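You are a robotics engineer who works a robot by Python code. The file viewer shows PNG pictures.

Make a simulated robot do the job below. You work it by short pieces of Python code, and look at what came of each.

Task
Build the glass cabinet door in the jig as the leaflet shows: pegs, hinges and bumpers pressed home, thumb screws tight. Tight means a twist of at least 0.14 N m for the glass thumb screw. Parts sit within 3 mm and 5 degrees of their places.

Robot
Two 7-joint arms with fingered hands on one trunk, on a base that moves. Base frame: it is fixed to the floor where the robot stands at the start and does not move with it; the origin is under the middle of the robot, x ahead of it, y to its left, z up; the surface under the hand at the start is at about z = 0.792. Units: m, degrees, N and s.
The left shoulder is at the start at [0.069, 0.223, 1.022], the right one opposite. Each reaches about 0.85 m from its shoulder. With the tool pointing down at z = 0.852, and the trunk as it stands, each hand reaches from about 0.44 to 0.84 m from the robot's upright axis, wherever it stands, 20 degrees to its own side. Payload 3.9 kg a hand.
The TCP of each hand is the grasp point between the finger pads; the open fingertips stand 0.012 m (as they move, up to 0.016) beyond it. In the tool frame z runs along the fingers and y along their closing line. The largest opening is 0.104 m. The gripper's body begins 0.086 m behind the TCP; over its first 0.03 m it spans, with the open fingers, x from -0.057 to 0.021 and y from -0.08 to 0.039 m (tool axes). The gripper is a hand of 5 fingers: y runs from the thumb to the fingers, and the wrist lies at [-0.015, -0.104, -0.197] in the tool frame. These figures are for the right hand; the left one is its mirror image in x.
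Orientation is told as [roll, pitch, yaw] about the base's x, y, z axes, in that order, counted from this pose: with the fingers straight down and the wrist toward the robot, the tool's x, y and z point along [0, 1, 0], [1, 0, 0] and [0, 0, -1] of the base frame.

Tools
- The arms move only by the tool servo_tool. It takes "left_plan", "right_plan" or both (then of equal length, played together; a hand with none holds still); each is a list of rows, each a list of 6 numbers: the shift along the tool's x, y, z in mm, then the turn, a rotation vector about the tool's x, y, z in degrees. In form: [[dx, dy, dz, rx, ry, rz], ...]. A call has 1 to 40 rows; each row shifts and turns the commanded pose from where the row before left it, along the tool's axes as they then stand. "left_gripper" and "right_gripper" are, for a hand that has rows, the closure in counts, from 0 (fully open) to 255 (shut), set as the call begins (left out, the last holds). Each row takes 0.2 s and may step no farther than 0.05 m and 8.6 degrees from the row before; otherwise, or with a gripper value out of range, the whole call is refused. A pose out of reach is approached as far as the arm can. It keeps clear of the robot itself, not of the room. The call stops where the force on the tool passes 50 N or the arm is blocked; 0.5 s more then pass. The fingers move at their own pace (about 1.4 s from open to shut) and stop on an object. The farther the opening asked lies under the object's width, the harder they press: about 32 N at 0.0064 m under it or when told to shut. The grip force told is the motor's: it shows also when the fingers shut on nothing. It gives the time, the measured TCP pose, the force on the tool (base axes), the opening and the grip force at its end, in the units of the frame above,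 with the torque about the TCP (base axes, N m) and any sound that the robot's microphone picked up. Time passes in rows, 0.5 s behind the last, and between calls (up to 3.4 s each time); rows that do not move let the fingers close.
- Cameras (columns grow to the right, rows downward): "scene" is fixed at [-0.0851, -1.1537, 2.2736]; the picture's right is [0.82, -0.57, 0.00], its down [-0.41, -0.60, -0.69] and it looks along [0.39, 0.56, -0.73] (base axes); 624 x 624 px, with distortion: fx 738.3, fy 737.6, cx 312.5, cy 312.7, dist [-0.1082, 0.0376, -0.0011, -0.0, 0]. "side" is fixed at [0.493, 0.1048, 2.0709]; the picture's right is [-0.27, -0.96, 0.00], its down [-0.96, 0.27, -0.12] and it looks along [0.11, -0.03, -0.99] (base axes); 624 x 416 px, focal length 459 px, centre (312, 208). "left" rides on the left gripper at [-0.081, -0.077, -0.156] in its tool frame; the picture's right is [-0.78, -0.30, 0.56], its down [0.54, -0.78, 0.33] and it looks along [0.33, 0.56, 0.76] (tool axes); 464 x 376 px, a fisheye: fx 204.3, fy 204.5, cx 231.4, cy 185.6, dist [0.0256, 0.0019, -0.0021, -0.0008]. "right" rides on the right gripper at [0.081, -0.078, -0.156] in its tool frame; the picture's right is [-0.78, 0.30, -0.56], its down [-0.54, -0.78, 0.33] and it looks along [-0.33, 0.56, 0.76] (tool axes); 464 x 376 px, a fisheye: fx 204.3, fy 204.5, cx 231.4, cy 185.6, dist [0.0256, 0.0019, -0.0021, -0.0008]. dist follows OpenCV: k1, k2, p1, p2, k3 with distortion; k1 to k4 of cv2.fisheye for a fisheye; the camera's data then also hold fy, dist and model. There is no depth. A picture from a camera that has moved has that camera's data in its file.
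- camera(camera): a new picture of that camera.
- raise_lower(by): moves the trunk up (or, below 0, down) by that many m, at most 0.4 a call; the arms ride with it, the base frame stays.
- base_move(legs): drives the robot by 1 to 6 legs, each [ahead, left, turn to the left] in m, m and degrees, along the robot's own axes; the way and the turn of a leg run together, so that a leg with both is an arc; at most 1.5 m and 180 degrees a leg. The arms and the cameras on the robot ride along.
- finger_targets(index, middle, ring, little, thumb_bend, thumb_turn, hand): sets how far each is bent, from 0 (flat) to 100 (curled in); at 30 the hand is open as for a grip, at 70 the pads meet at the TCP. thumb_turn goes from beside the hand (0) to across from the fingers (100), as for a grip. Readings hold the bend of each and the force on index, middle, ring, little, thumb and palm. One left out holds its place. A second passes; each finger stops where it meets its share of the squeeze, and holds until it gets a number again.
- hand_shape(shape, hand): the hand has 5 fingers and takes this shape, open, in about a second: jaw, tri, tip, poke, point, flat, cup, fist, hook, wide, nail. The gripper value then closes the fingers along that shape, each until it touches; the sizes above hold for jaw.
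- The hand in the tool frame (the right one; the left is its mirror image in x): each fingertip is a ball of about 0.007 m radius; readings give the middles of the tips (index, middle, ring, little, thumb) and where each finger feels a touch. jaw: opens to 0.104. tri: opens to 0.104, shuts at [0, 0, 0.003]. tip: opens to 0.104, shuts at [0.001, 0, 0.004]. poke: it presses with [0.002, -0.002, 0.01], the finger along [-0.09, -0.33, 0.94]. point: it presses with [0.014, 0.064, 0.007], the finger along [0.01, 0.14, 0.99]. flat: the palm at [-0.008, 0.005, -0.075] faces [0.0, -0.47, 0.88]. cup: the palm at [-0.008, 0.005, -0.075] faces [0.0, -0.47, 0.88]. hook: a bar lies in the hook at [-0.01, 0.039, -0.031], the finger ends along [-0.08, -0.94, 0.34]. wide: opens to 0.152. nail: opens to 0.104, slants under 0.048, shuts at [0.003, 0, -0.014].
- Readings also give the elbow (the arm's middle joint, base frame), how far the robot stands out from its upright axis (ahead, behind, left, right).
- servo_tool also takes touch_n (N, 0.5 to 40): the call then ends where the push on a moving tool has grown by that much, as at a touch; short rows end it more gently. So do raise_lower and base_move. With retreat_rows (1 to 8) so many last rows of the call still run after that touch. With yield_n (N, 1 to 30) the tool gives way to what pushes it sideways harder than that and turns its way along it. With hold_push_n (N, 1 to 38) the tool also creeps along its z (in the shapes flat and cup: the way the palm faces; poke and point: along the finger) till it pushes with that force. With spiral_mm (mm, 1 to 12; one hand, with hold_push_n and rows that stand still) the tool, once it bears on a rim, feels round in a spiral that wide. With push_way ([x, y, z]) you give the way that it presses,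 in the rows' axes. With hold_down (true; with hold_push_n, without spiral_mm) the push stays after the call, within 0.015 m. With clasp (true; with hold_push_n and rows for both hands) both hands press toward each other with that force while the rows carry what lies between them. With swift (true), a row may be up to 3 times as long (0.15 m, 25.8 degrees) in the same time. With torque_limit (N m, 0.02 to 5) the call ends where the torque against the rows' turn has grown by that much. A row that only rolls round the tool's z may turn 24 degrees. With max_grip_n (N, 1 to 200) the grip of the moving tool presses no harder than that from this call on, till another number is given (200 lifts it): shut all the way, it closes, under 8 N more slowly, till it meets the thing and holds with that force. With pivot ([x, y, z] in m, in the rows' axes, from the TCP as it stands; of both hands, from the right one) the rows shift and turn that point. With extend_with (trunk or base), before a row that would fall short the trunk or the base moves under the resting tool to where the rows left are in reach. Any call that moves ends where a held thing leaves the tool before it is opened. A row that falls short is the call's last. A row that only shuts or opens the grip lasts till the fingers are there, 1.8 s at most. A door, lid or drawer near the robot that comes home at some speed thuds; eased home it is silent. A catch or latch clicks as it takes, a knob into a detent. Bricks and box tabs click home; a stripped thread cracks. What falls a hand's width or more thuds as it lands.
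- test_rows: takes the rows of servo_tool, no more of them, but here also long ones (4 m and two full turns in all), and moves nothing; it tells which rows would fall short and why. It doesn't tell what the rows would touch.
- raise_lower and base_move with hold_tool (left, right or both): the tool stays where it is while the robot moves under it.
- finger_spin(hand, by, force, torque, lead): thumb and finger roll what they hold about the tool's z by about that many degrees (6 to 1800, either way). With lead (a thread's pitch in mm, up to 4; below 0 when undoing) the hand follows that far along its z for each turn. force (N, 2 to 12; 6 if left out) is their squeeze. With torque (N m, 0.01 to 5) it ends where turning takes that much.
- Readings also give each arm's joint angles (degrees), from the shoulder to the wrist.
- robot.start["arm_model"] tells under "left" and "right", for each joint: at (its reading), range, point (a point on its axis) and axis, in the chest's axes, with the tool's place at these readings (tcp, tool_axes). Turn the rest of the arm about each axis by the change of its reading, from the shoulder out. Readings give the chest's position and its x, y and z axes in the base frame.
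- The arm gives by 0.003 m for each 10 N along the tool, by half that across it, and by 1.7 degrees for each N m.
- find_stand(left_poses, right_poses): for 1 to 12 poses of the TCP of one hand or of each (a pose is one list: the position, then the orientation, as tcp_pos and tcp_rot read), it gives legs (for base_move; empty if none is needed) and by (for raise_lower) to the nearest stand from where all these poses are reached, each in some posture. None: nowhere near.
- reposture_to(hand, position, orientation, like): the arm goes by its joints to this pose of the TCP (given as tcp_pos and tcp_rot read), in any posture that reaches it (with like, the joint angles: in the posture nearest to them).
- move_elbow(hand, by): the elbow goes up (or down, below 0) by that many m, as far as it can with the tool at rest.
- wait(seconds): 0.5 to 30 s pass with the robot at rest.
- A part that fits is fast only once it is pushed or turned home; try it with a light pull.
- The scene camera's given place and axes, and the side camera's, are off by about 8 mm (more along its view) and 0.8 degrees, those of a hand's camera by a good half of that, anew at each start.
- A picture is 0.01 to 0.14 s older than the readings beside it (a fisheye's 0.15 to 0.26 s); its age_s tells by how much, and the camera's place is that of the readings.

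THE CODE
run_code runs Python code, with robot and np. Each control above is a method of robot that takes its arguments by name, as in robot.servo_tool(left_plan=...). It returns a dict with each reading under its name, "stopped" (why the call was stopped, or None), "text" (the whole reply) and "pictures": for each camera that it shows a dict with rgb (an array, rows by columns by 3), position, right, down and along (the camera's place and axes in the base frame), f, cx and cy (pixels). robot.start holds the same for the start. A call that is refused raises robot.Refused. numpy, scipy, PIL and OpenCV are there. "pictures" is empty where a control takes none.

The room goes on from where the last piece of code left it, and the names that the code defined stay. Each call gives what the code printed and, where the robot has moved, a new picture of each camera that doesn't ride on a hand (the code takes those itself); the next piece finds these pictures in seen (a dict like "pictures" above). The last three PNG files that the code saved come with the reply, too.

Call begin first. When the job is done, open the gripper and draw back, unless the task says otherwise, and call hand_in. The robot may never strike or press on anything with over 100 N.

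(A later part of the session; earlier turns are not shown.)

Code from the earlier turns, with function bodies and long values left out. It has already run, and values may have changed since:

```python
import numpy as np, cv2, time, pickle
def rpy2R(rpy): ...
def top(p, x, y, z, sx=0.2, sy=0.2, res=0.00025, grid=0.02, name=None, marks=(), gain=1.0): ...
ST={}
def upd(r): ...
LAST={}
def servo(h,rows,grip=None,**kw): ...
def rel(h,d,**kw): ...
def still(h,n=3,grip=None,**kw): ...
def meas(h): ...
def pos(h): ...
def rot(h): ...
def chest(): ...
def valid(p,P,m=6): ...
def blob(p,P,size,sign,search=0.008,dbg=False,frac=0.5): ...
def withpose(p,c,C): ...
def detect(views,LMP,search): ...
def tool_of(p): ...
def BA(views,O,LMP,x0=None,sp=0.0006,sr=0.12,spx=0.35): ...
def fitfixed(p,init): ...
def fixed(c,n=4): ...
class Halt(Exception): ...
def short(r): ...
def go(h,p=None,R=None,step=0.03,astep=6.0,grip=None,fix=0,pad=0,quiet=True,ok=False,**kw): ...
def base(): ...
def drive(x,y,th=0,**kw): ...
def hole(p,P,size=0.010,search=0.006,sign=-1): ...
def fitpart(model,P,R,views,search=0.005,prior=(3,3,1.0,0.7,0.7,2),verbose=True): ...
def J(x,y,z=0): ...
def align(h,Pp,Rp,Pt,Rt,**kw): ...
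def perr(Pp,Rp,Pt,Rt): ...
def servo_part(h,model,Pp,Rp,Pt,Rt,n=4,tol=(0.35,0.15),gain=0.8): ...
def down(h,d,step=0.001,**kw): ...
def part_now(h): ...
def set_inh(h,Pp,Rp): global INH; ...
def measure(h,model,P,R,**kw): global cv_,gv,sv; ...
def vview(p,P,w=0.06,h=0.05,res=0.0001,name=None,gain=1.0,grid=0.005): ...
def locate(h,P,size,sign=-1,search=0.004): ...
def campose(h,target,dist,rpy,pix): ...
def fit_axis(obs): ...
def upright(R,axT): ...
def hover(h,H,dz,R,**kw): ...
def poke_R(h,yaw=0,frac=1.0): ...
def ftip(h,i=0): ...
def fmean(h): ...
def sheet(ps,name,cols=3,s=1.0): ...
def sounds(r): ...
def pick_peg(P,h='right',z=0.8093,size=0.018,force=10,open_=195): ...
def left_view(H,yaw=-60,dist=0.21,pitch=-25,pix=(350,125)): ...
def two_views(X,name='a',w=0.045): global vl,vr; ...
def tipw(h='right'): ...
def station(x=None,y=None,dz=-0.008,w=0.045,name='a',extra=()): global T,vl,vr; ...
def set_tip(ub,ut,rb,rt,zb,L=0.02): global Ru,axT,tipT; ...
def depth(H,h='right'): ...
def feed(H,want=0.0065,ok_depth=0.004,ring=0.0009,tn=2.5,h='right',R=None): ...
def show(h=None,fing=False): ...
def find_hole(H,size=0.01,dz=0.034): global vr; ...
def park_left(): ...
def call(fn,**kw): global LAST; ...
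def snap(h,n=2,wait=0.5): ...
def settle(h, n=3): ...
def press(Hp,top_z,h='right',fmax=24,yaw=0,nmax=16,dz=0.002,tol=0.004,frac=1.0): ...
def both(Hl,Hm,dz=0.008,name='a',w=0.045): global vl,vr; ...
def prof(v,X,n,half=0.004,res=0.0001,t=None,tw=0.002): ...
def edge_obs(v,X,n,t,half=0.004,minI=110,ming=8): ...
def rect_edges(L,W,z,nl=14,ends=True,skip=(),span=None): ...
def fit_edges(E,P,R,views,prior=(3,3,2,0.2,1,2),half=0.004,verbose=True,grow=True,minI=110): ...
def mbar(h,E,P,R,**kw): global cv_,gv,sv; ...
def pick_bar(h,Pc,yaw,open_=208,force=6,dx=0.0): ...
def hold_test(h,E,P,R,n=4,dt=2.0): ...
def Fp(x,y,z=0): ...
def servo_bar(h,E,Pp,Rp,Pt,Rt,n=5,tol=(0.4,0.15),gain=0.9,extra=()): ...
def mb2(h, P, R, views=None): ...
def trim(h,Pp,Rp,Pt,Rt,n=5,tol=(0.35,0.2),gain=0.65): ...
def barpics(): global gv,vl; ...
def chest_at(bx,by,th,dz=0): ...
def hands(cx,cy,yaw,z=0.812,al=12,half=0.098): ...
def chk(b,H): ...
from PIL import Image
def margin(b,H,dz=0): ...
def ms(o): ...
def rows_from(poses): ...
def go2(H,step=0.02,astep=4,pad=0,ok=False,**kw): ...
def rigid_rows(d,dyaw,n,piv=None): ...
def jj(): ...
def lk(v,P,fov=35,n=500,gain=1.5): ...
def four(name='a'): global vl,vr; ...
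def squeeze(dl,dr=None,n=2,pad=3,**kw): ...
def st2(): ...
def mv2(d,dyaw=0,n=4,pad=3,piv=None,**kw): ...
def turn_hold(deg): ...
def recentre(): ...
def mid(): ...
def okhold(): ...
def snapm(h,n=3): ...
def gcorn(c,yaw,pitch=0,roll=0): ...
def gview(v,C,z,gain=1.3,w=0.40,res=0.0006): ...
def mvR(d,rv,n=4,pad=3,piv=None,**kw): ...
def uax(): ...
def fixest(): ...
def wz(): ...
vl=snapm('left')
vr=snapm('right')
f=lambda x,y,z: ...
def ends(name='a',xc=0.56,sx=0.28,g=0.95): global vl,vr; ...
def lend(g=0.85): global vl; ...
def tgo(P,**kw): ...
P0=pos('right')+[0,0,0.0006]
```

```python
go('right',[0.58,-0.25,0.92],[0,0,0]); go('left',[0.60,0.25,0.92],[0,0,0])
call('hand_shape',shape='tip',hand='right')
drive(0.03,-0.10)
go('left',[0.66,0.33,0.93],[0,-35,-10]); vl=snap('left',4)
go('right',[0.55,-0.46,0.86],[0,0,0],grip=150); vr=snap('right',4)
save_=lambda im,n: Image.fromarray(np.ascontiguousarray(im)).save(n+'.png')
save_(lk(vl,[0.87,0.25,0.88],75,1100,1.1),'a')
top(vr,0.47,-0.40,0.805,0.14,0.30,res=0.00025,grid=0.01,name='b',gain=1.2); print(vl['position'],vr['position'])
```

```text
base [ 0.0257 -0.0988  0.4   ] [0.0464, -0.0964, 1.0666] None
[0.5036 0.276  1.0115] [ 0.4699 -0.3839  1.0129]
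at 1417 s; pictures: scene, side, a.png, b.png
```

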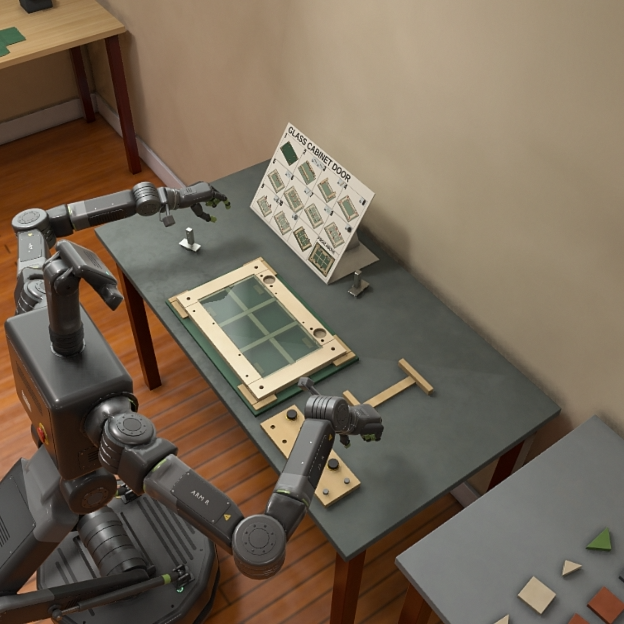

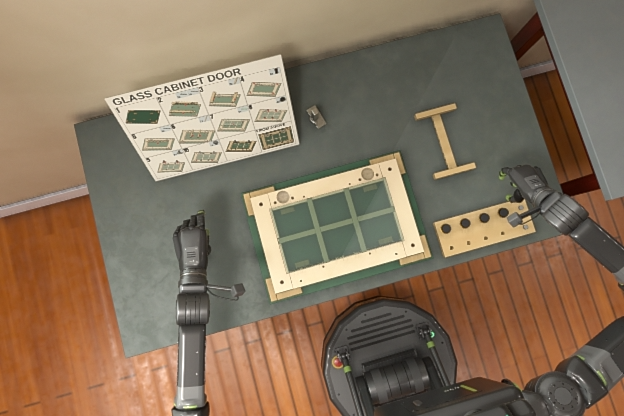

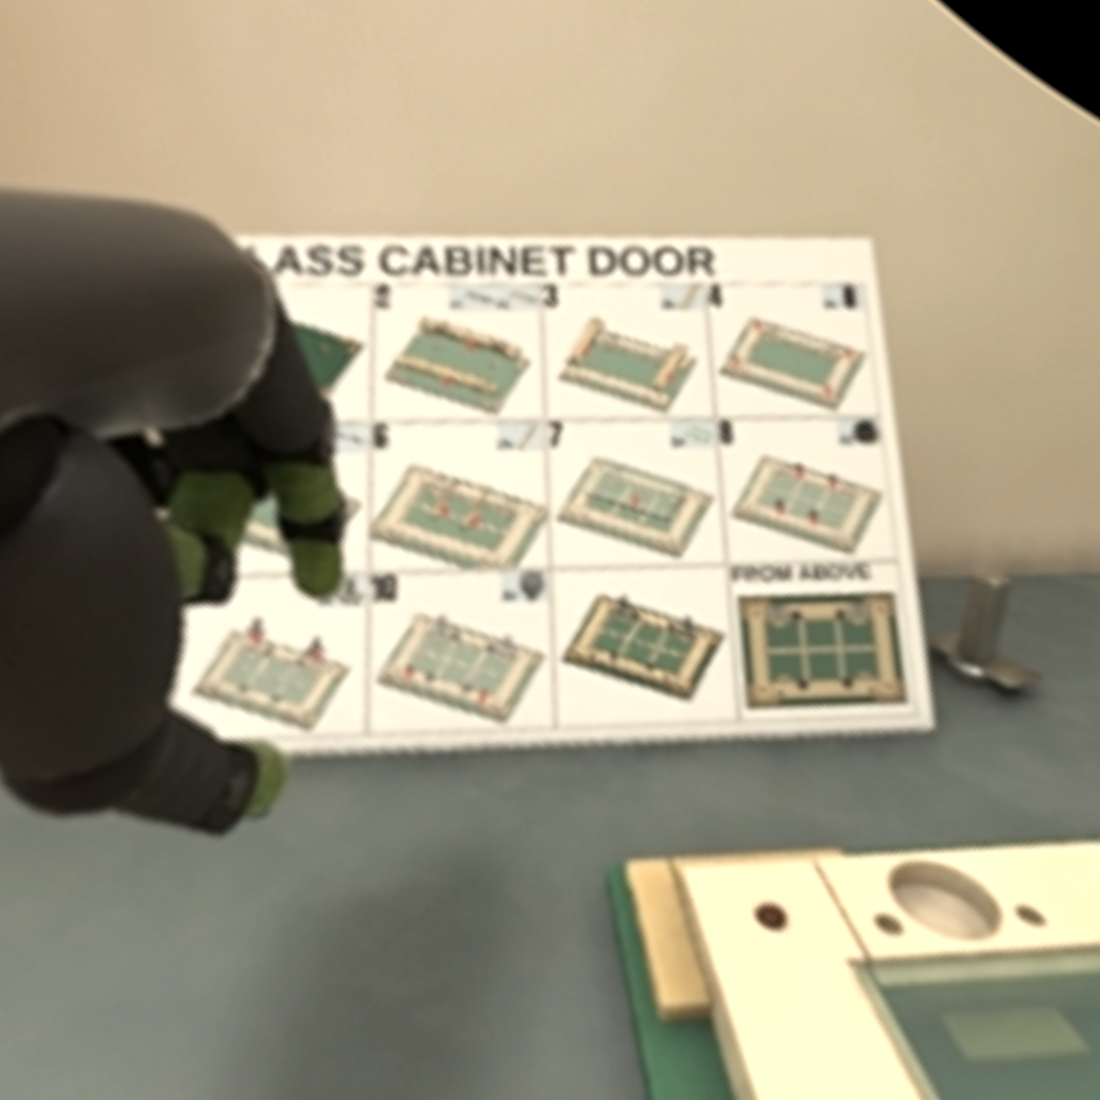

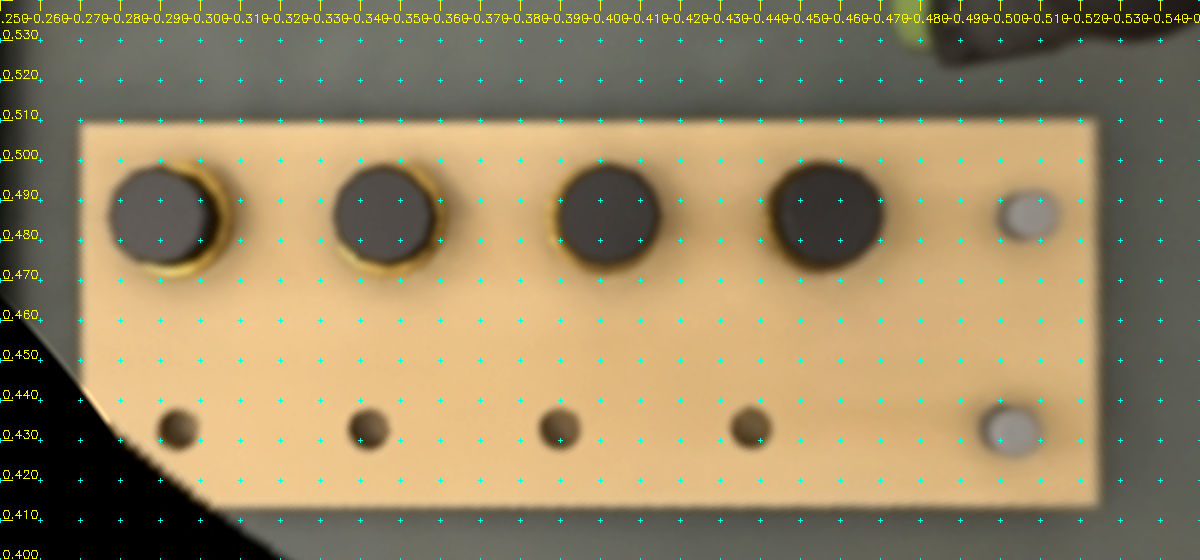

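```python
SCR=[np.array([0.4866,y,0.807]) for y in (-0.2901,-0.3461,-0.4018,-0.4572)]
go('left',[0.55,0.25,0.98],[0,-10,0]); go('right',[0.53,-0.36,0.90],[0,0,0])
drive(-0.02,-0.04)
for d in (0.16,0.2,0.24):
    for rp in ([0,-35,-60],[0,-45,-60]):
        P,c,D=campose('left',[0,0,0.812],d,rp,(350,130)); print(d,rp,P,c,D)
def pick_screw(P,h='right',force=6):
    if ST[h+'_shape']!='tip': call('hand_shape',shape='tip',hand=h)
    go(h,[P[0],P[1],0.88],[0,0,0],grip=168)
    go(h,[P[0],P[1],0.838],[0,0,0],step=0.015); settle(h,2)
    v=snap(h,3); im=top(v,P[0],P[1],P[2],0.05,0.05,res=0.0001,grid=0.005,gain=1.3)
    return v,im
v,im=pick_screw(SCR[0]); save_(im,'a'); print(pos('right'),ST['right_width'],ST['right_fingertips'])
```

```text
base [-0.0198 -0.0402  0.3   ] [-0.0025, -0.0397, 1.0665] None
0.16 [0, -35, -60] [0.1101 0.0572 0.7953] [-0.0314  0.143   0.8765] [ 0.1962 -0.8939 -0.4031]
0.16 [0, -45, -60] [0.1115 0.0547 0.7965] [-0.0359  0.1509  0.8513] [ 0.2246 -0.943  -0.2456]
0.2 [0, -35, -60] [0.1022 0.0929 0.8114] [-0.0392  0.1788  0.8926] [ 0.1962 -0.8939 -0.4031]
0.2 [0, -45, -60] [0.1025 0.0924 0.8063] [-0.0449  0.1886  0.8611] [ 0.2246 -0.943  -0.2456]
0.24 [0, -35, -60] [0.0944 0.1287 0.8275] [-0.0471  0.2145  0.9088] [ 0.1962 -0.8939 -0.4031]
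0.24 [0, -45, -60] [0.0935 0.1302 0.8161] [-0.0539  0.2263  0.8709] [ 0.2246 -0.943  -0.2456]
[ 0.4865 -0.2906  0.8379] 0.0367 [[-0.0002, 0.0252, 0.0046], [-0.0088, -0.0042, -0.0473], [-0.0253, -0.0078, -0.0551], [-0.0365, -0.0079, -0.0609], [0.0002, -0.0252, 0.0032]]
at 1425 s; pictures: scene, side, a.png
```

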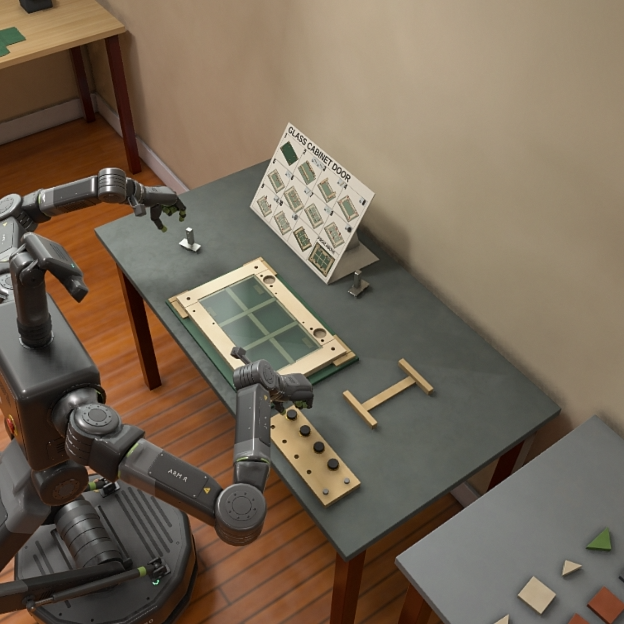

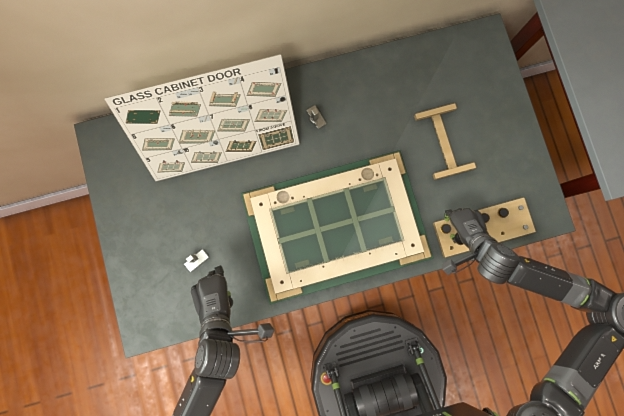

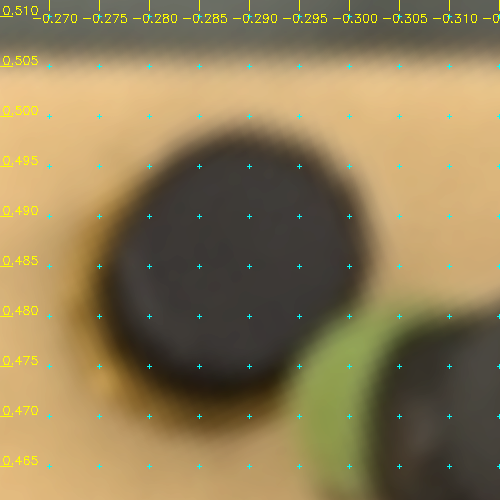

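```python
def grab(P,h='right',force=6,open_=178,z=0.8055):
    go(h,[P[0],P[1],0.826],[0,0,0],step=0.005,grip=open_,pad=2)
    r=go(h,[P[0],P[1],z],[0,0,0],step=0.001,touch_n=1.5,ok=True); still(h,2); print('down',pos(h),meas(h)[0],fmean(h),LAST.get(h+'_touch'))
    if fmean(h)[2]>1.2: rel(h,[0,0,0.0005],step=0.0005)
    still(h,4,grip=255,max_grip_n=force); print('w',ST[h+'_width'],ST[h+'_grip_force'],fmean(h),ST[h+'_fingertips'][0],ST[h+'_fingertips'][4],LAST.get(h+'_touch'))
    rel(h,[0,0,0.016],step=0.002,touch_n=5); rel(h,[0,0,0.04],step=0.01)
    print('w',ST[h+'_width'],ST[h+'_grip_force'],ST[h+'_fingertips'][0],ST[h+'_fingertips'][4],LAST.get(h+'_touch'))
grab([0.4865,-0.2898])
station(dz=-0.012,w=0.05)
```

```text
right p=[0.486, -0.2895, 0.8078] r=[0.1, -0.1, -0.1] F=[0.2, 0.0, 0.7] T=[0.01, 0.0, -0.03] w=0.0328 g=0.0
   STOPPED: stopped in row 20 (right hand): the force on the tool changed by as much as was asked; the commanded pose now 
down [ 0.4865 -0.2898  0.8078] [ 0.4859 -0.2898  0.8083] [ 0.11 -0.11  1.2 ] [None, None, None, None, [0.0046, -0.0272, 0.0123]]
w 0.0218 4.9 [-0.39 -0.17  2.49] [-0.0002, 0.0183, 0.0045] [-0.0006, -0.0181, 0.0026] [[-0.0008, 0.0156, 0.0049], None, None, None, [-0.0002, -0.0142, 0.0058]]
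w 0.0181 3.0 [-0.0002, 0.0183, 0.0045] [0.0005, -0.0181, 0.0036] [[-0.001, 0.0141, 0.0043], None, None, None, [-0.0008, -0.0116, 0.0042]]
[ 0.5504 -0.0799  0.9301]
at 1449 s; pictures: scene, side, a.png
```

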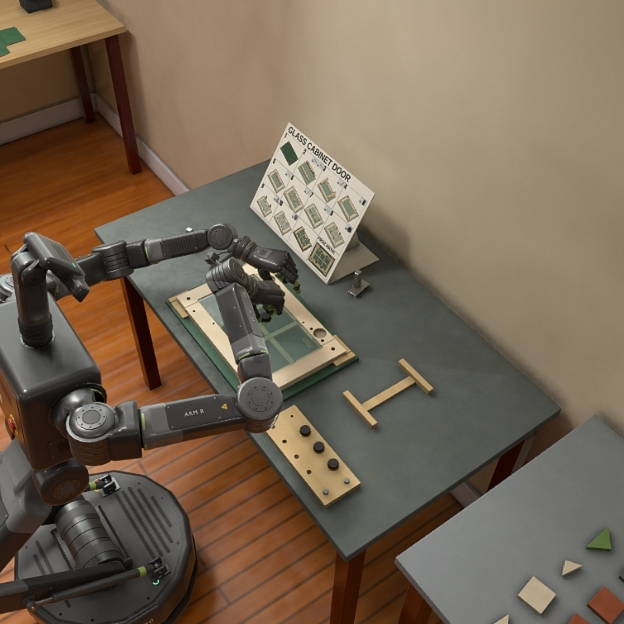

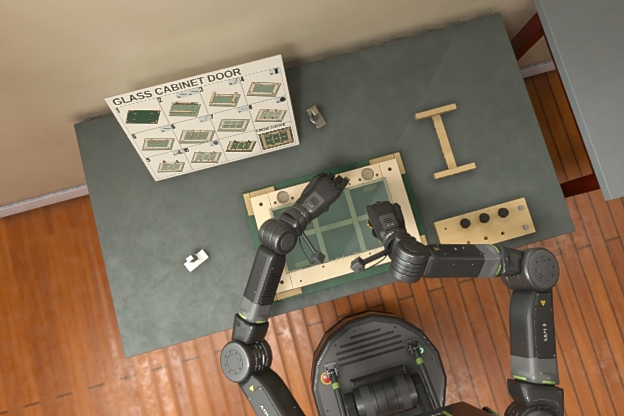

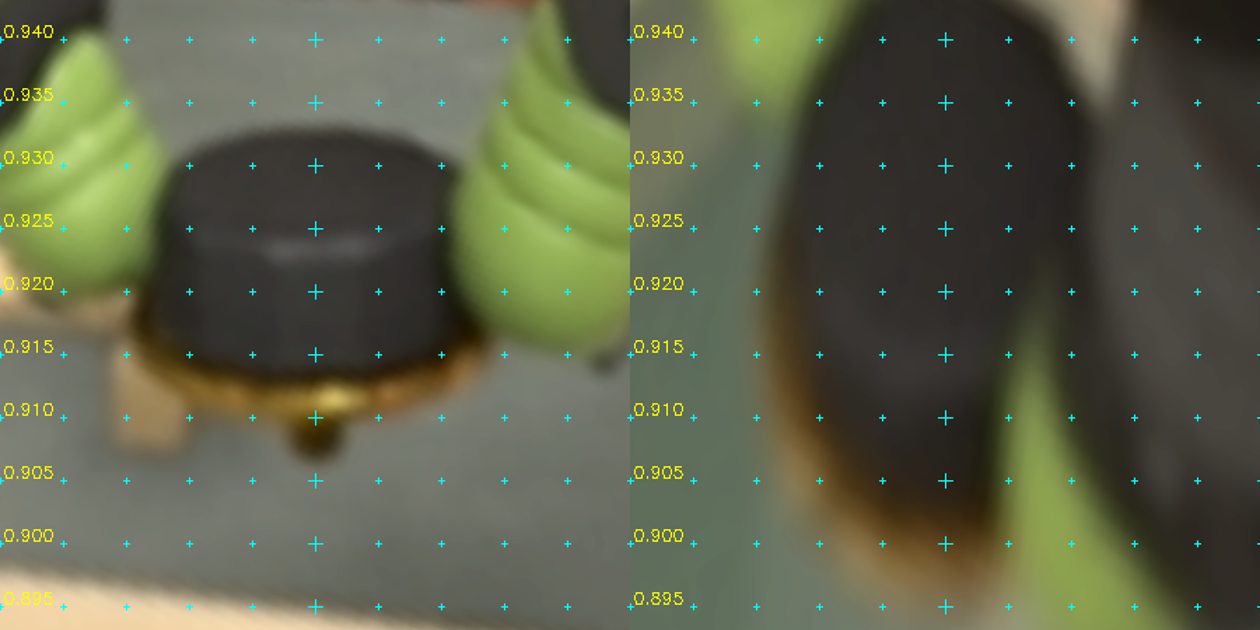

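```python
def station3(yaws=(0,45,-40),dz=-0.014,w=0.04,name='a',z=0.94,h='right'):
    global VS
    b=base(); x=b[0]+0.57; y=b[1]-0.04
    if pos('right')[2]<0.88: go('right',[*pos('right')[:2],0.89],None,step=0.015)
    go('right',[x,y,z],[0,0,0],step=0.02)
    rp=[0,-48,-60]; P,c,D=campose('left',[x,y,z-0.015],0.17,rp,(350,130))
    if np.linalg.norm(pos('left')-P)>0.004:
        go('left',P+[0,0.06,0.03],rp); go('left',P,rp,touch_n=6)
    VS=[]; ims=[]
    for yw in yaws:
        go('right',[x,y,z],[0,0,yw],astep=6,touch_n=8)
        v=snap('left',4); VS.append((v,pos('right').copy(),rot('right').copy())); ims.append(vview(v,pos('right')+[0,0,dz],w,w,res=w/450,gain=1.3))
    go('right',[x,y,z],[0,0,0]); sheet(ims,name,len(ims),1.1)
P,c,D=campose('left',[0,0,0],0.17,[0,-48,-60],(350,130)); print(P,c,D)
station3(yaws=(0,-40,30)); print(ST['right_width'],ST['right_grip_force'],LAST.get('right_touch'))
```

```text
[ 0.1096  0.0636 -0.0131] [-0.0392  0.162   0.0334] [ 0.2304 -0.953  -0.1966]
0.0185 3.2 [[-0.0022, 0.0146, 0.004], None, None, None, [-0.0001, -0.0124, 0.004]]
at 1462 s; pictures: scene, side, a.png
```

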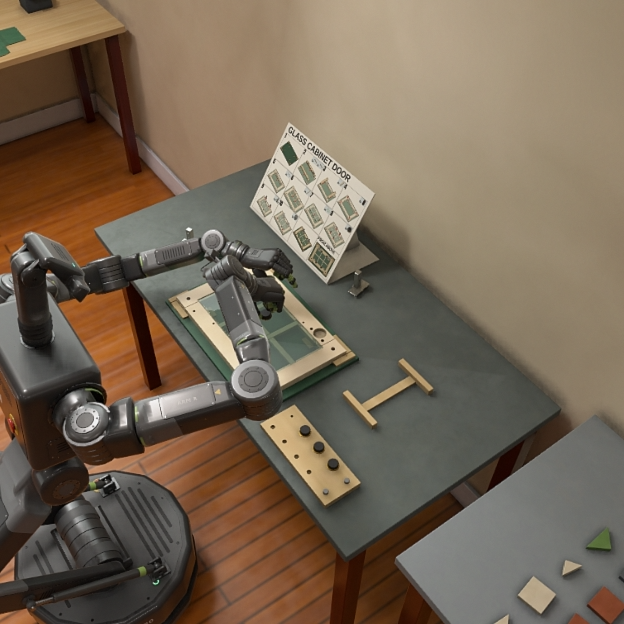

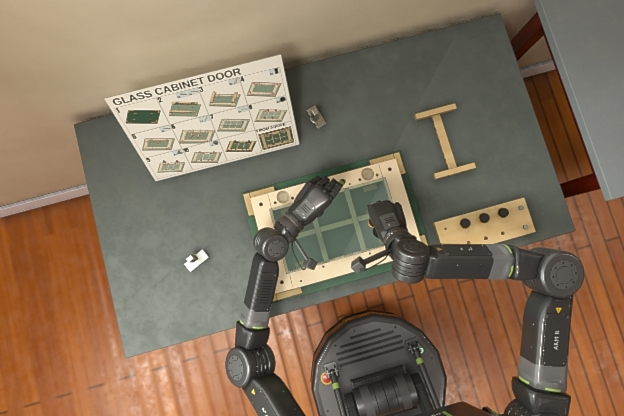

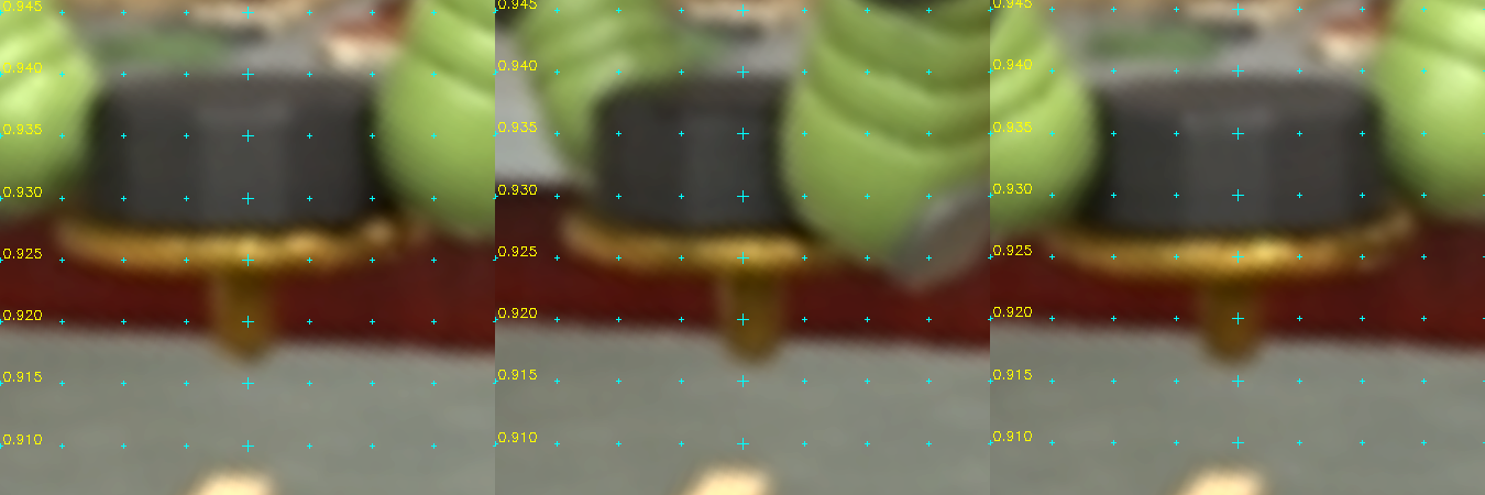

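```python
R0_=rpy2R([0,0,0]); Ru=R0_
tipT=R0_.T@np.array([0.0004,-0.00125,-0.0235])
SH={k:Fp(x,y,0.02) for k,(x,y) in dict(nr=(-0.0995,-0.066),nl=(-0.0995,0.066),fr=(0.0995,-0.066),fl=(0.0995,0.066)).items()}
print(SH)
def lview(H,z=0.86,rp=(0,-42,-60),dist=0.19):
    P,c,D=campose('left',H,dist,list(rp),(350,130)); P[2]=z
    go('left',[P[0],P[1]+0.02,max(pos('left')[2],0.90)],list(rp),grip=215); go('left',P,list(rp),step=0.015,touch_n=4); print('left elbow',ST['left_elbow'])
def lback():
    go('left',pos('left')+[-0.02,0.07,0.06],None)
lback()
H=SH['nr']; Hm=find_hole(H,0.005,0.030)
lview(H)
vl=snap('left',4); Hl=hole(vl,H,0.005,0.005); print('left sees hole',Hl)
sheet([top(vr,H[0],H[1],0.812,0.04,0.04,res=0.0001,grid=0.005),top(vl,H[0],H[1],0.812,0.04,0.04,res=0.0001,grid=0.005),vview(vl,H+[0,0,0.02],0.06,0.06,res=0.00015)],'a',3,1.0)
```

```text
{'nr': array([ 0.4772, -0.0651,  0.812 ]), 'nl': array([0.4769, 0.0669, 0.812 ]), 'fr': array([ 0.6762, -0.0647,  0.812 ]), 'fl': array([0.6759, 0.0673, 0.812 ])}
hole [ 0.4784 -0.0663  0.812 ] prior [ 0.4772 -0.0651  0.812 ]
left elbow [0.2399, 0.3706, 0.887]
left sees hole [ 0.477  -0.0661  0.812 ]
at 1473 s; pictures: scene, side, a.png
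```

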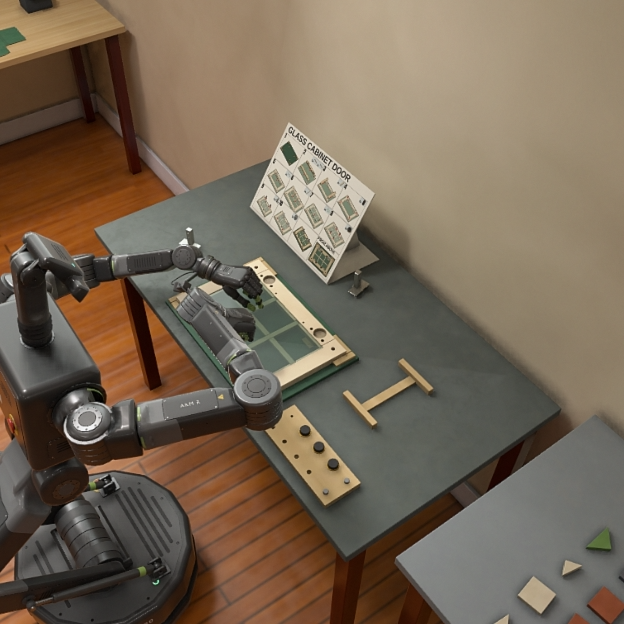

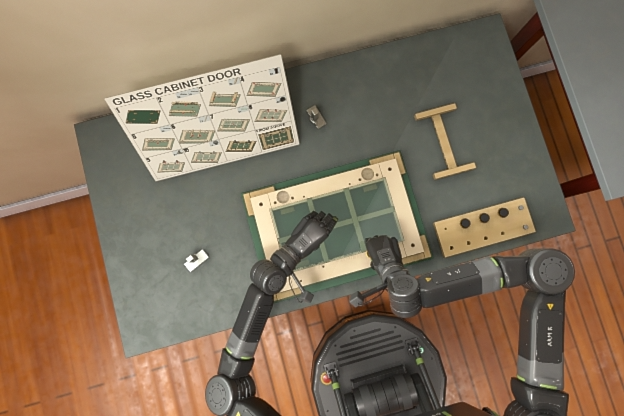

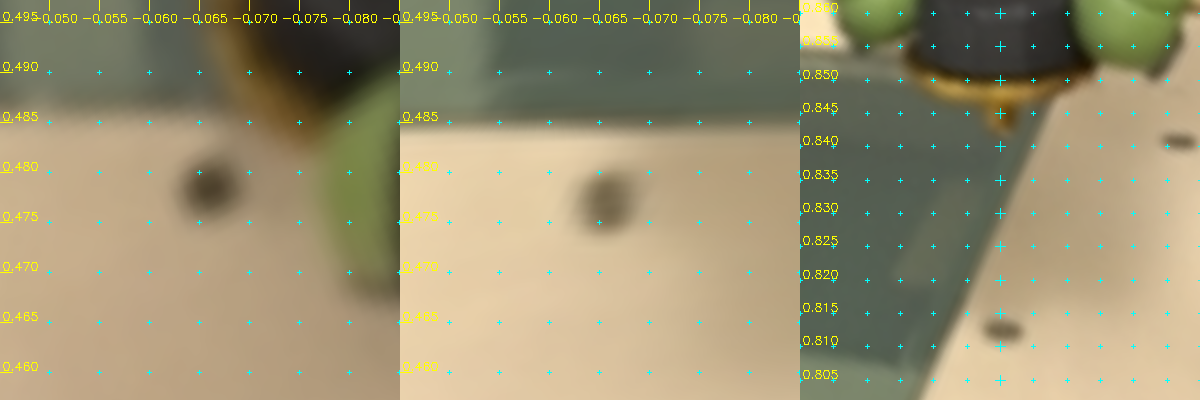

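```python
def lv(H,dz=0.006,w=0.036,g=1.0):
    global vl
    vl=snap('left',3); return vview(vl,np.array(H)+[0,0,dz],w,w,res=w/400,gain=g)
Hl=np.array([0.477,-0.0661,0.812]); Ht=np.array([0.4772,-0.0654,0.812])
hover('right',Ht,0.010,Ru,step=0.005); hover('right',Ht,0.002,Ru,step=0.001,touch_n=2)
ims=[lv(Hl)]
r=hover('right',Ht,-0.006,Ru,step=0.0005,touch_n=1.5,ok=True); still('right',3); print(depth(Ht,'right'),fmean('right'),ST['right_width'])
ims.append(lv(Hl)); sheet(ims,'a',2,1.5)
```

```text
0.005755023693278294 [-0.05 -0.14 -0.3 ] 0.0185
at 1481 s; pictures: scene, side, a.png
```

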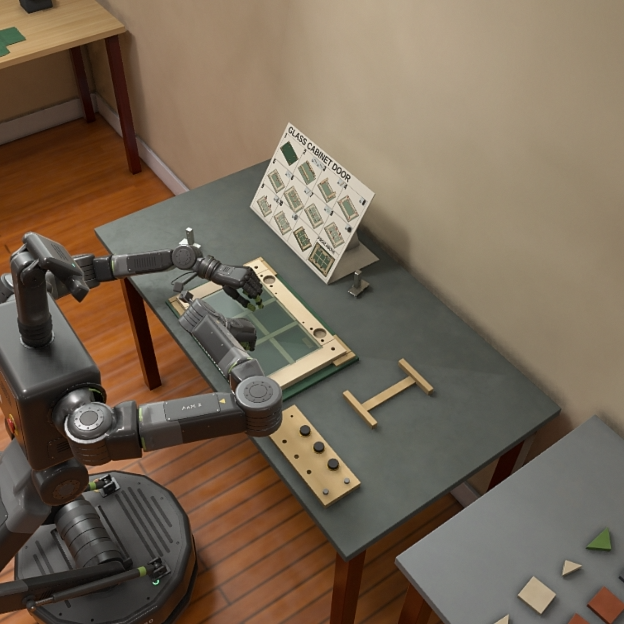

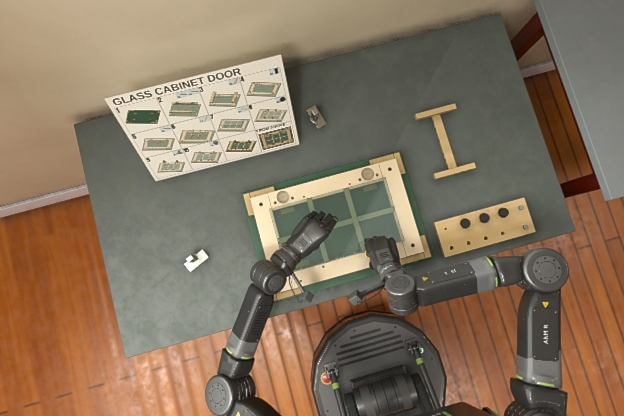

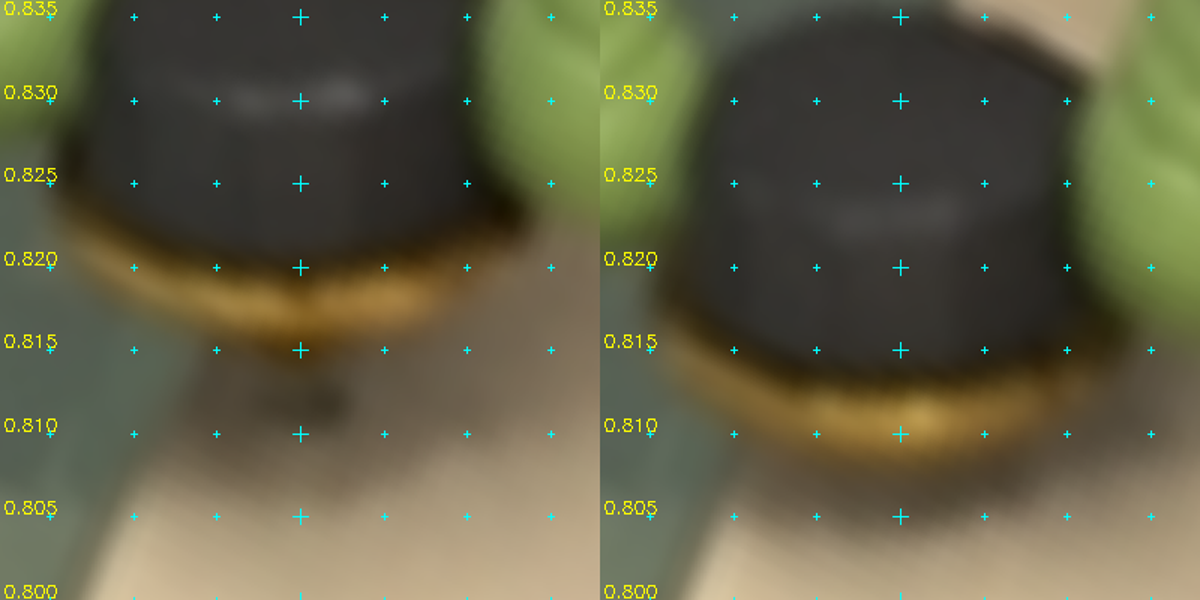

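```python
r=hover('right',Ht,-0.0105,Ru,step=0.0004,touch_n=1.5,ok=True); still('right',3); print(depth(Ht,'right'),fmean('right'),ST['right_width'],LAST.get('right_touch'),sounds(r),pos('right'),meas('right')[0])
ims=[lv(Hl)]; sheet(ims,'a',1,1.5)
```

```text
right p=[0.4772, -0.0647, 0.8281] r=[0.1, 0.1, 0.0] F=[-0.5, 1.0, -0.1] T=[-0.01, 0.02, 0.05] w=0.0185 g=2.9
   STOPPED: stopped in row 5 (right hand): the force on the tool changed by as much as was asked; the commanded pose now l
0.007400884872276414 [-0.65  1.04  0.21] 0.0197 [[-0.0009, 0.0129, 0.0048], None, None, None, [-0.001, -0.0132, 0.0027]] [] [ 0.4767 -0.0643  0.8281] [ 0.4773 -0.0647  0.828 ]
at 1484 s; pictures: scene, side, a.png
```

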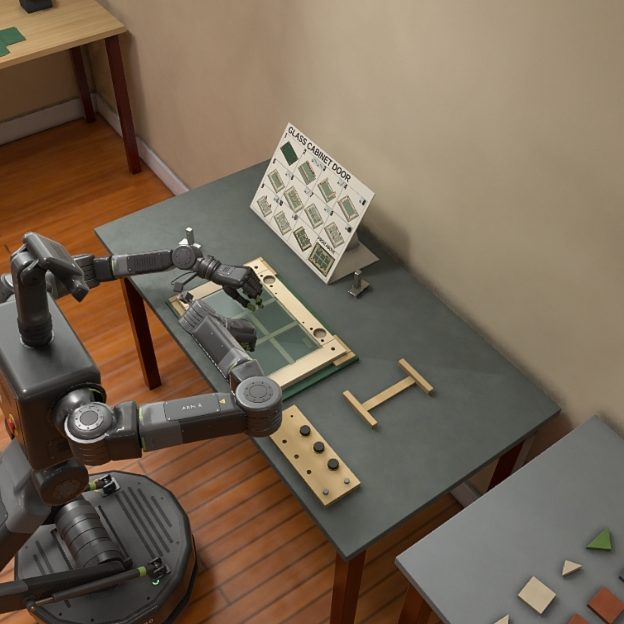

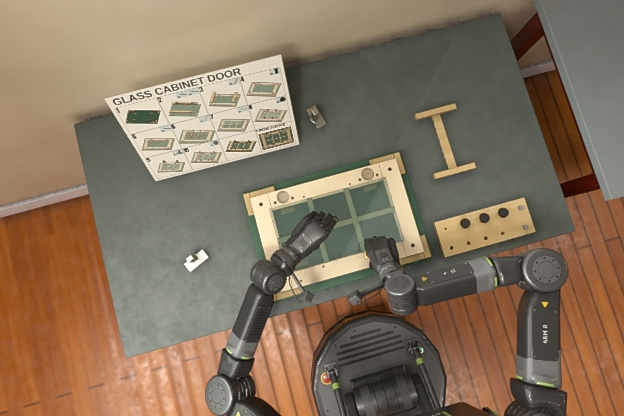

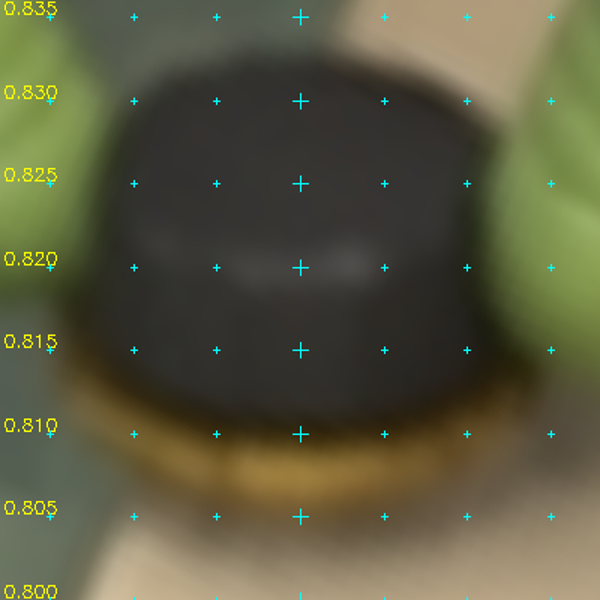

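```python
rel('right',[-0.0003,0.0006,0],step=0.0005,pad=3); print(fmean('right'))
ims=[lv(Hl)]
r=call('finger_spin',hand='right',by=360,force=6,torque=0.10,lead=0.8)
def other(r): return {k:v for k,v in r.items() if k not in('text','pictures') and not k.startswith(('left_','right_','chest','trunk','robot x','stands','left joints','right joints'))}
print(other(r)); print({k:v for k,v in r.items() if k.startswith('right_') and k not in('right_joint angles','right_elbow')})
ims.append(lv(Hl)); sheet(ims,'a',2,1.5)
```

```text
[ 0.51  0.55 -1.86]
{'stopped': None, 'time': 1506.1, 'fingers rolled': 361.0, 'strokes': 10}
{'right_tcp_pos': [0.4752, -0.0633, 0.8274], 'right_tcp_rot': [0.1, 0.1, 0.0], 'right_force': [0.2, -0.5, 0.2], 'right_torque': [0.05, 0.04, -0.03], 'right_width': 0.0257, 'right_grip_force': 0.1, 'right_shape': 'tip', 'right_bend': [59.0, 92.0, 94.0, 96.0, 64.0, 100.0], 'right_finger forces': [0.1, 0.1, 0.1, 0.1, 0.1, 0.0], 'right_fingertips': [[0.0071, 0.0217, 0.0041], [-0.0081, -0.0037, -0.0463], [-0.0251, -0.0062, -0.0544], [-0.0363, -0.0072, -0.0608], [-0.0077, -0.0207, 0.0042]]}
at 1507 s; pictures: scene, side, a.png
```

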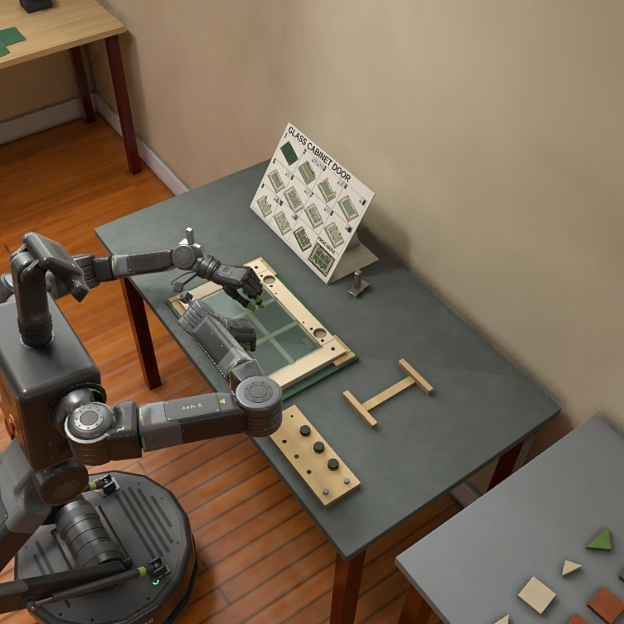

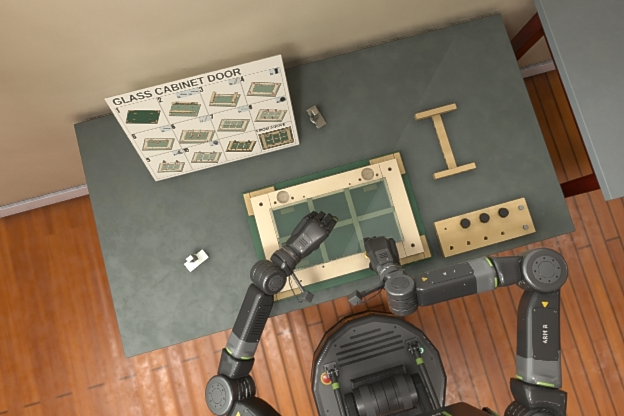

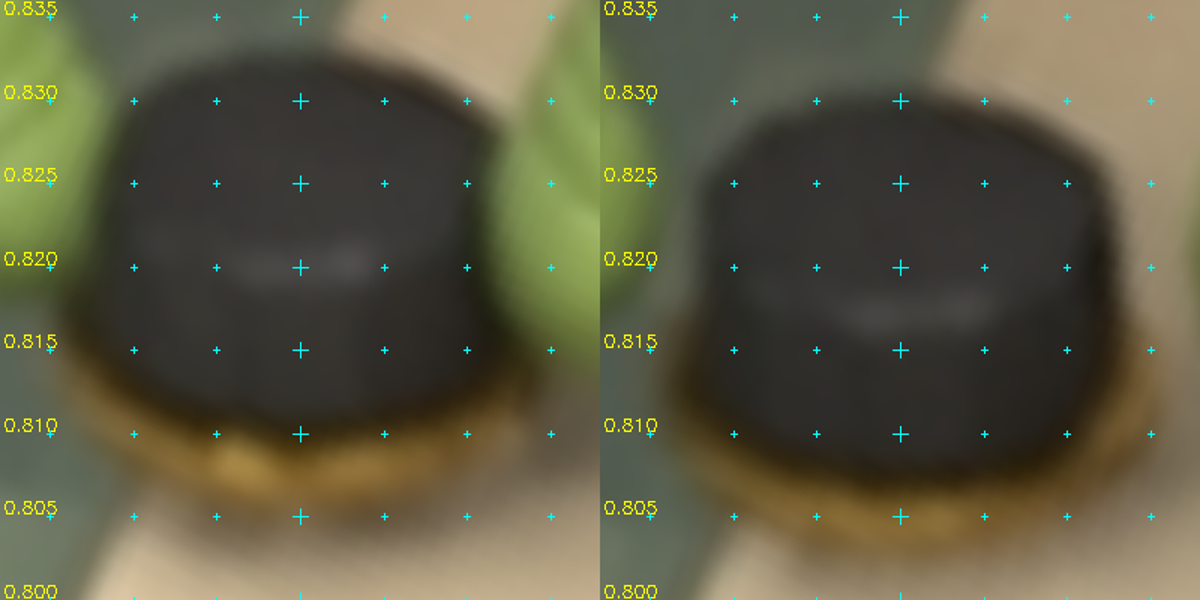

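```python
still('right',3,grip=178); settle('right',2); print(ST['right_fingertips'][0],ST['right_fingertips'][4])
go('right',[0.4768,-0.0645,0.8275],[0,0,0],step=0.001)
go('right',[0.4768,-0.0645,0.8225],[0,0,0],step=0.0006,touch_n=1.5,ok=True); still('right',2); print(pos('right'),fmean('right'))
rel('right',[0,0,0.0008],step=0.0005,pad=2); print(fmean('right'))
ims=[lv(Hl)]
r=call('finger_spin',hand='right',by=300,force=10,torque=0.19,lead=0.3)
print(other(r)); show('right',True)
ims.append(lv(Hl)); sheet(ims,'a',2,1.5)
```

```text
[0.0002, 0.0232, 0.0039] [0.0005, -0.0237, 0.0032]
[ 0.4769 -0.0642  0.8228] [ 0.1  -0.11  0.05]
[0.16 0.23 0.43]
{'stopped': None, 'time': 1532.2, 'fingers rolled': 298.0, 'strokes': 8}
right p=[0.4779, -0.0647, 0.825] r=[-0.2, -0.2, 0.0] F=[0.1, -0.3, 1.3] T=[0.0, 0.0, -0.02] w=0.025 g=0.0
   ff=[0.0, 0.1, 0.0, 0.0, 0.7, 0.0] tips=[[0.0069, 0.0208, 0.005], [-0.0078, -0.0026, -0.0507], [-0.0251, -0.0069, -0.059], [-0.0362, -0.0064, -0.0655], [-0.0077, -0.0221, 0.0042]] touch=[None, None, None, None, [-0.0045, -0.0259, 0.0131]]
    fingers rolled : 298.0
    strokes : 8
at 1533 s; pictures: scene, side, a.png
```

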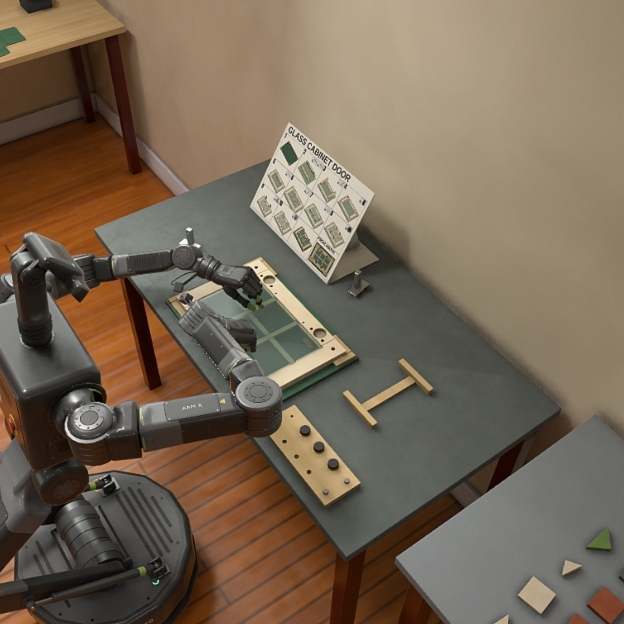

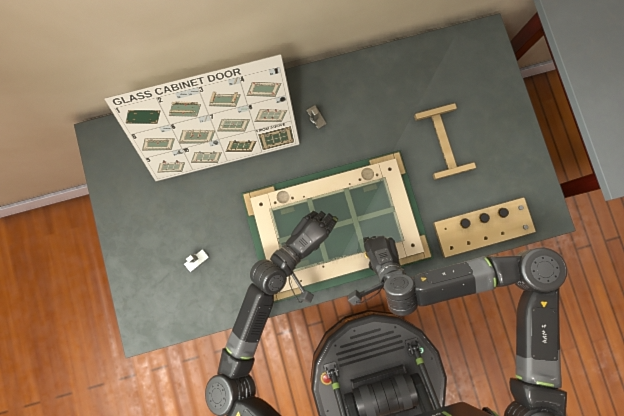

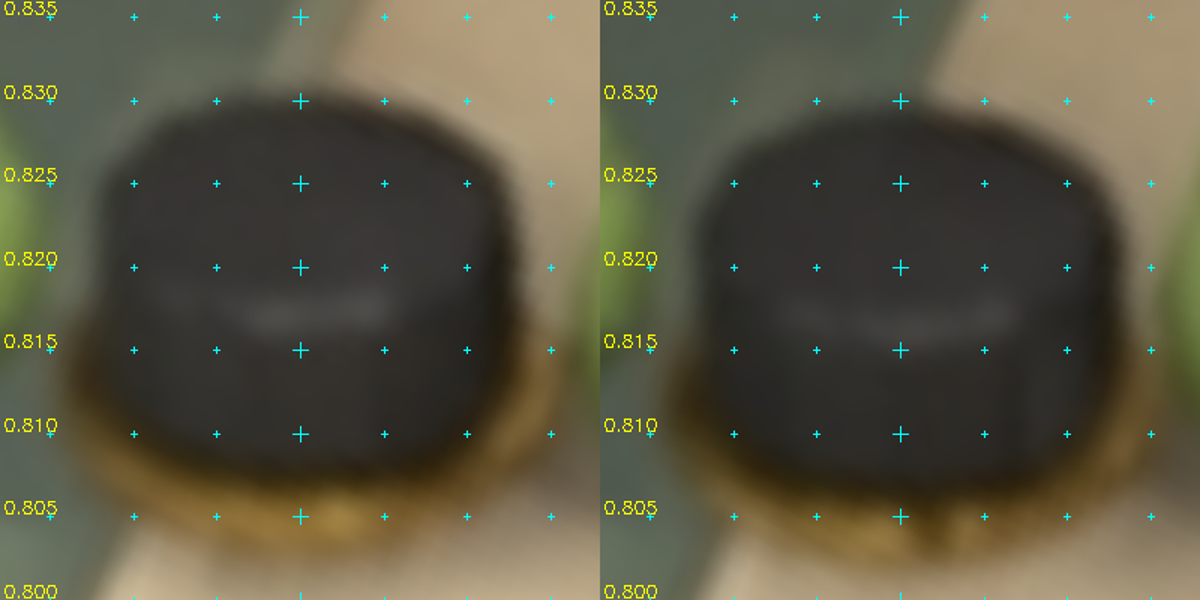

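```python
def tq(h='right',n=4):
    T=[];F=[]
    for i in range(n):
        servo(h,[[0]*6]); T.append(ST[h+'_torque']); F.append(ST[h+'_force'])
    return np.mean(T,0).round(3),np.mean(F,0).round(1)
still('right',3,grip=178); settle('right',2)
go('right',[0.4770,-0.0645,0.8248],[0,0,15],step=0.001,touch_n=4,ok=True)
print('zero',tq(n=5))
still('right',4,grip=255,max_grip_n=14); print(ST['right_width'],ST['right_grip_force'],tq(),LAST.get('right_touch'))
for i in range(8):
    r=servo('right',[[0,0,0,0,0,2.0]]*2); T,F=tq(n=2); print(i,ST['right_tcp_rot'][2],T,F,ST['right_width'],ST['right_grip_force'],ST['right_fingertips'][0],ST['right_fingertips'][4],sounds(r))
    if T[2]>0.17 or r['stopped']: break
```

```text
zero (array([0.   , 0.   , 0.012]), array([0.1, 0.2, 0.3]))
0.021 13.9 (array([ 0.   , -0.035, -0.008]), array([ 1.4,  1.1, -0.2])) [[0.0002, 0.012, 0.0038], None, None, None, [0.0002, -0.0139, 0.0016]]
0 11.3 [0.005 0.    0.015] [1.  0.3 0.8] 0.0205 5.6 [0.0002, 0.0166, 0.0037] [0.001, -0.0186, 0.0024] []
1 7.1 [ 0.01  -0.03  -0.015] [2.2 0.6 0.4] 0.0209 6.8 [0.0002, 0.0166, 0.0037] [0.0001, -0.0194, 0.0027] []
2 3.2 [-0.005 -0.06   0.055] [1.3 0.4 0.2] 0.0204 6.5 [0.0002, 0.0166, 0.0037] [0.0001, -0.0194, 0.0027] []
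3 -1.0 [ 0.05  -0.045  0.015] [1.8 2.6 2.2] 0.0194 14.4 [0.0001, 0.016, 0.004] [0.0013, -0.0171, 0.0019] []
4 -5.1 [ 0.015 -0.105  0.03 ] [1.8 1.9 2.3] 0.0195 13.8 [0.0001, 0.016, 0.004] [0.0013, -0.0171, 0.0019] []
5 -8.9 [ 0.    -0.065  0.03 ] [3.4 2.1 0.2] 0.0195 14.1 [0.0001, 0.016, 0.004] [0.0013, -0.0171, 0.0019] []
6 -12.9 [-0.02  -0.1    0.065] [3.6 1.6 0.2] 0.0198 14.6 [0.0001, 0.016, 0.004] [0.0001, -0.018, 0.0018] []
7 -17.0 [ 0.025 -0.065  0.05 ] [ 3.   3.  -0.2] 0.0198 13.8 [0.0001, 0.016, 0.004] [0.0001, -0.018, 0.0018] []
at 1552 s; pictures: scene, side
```

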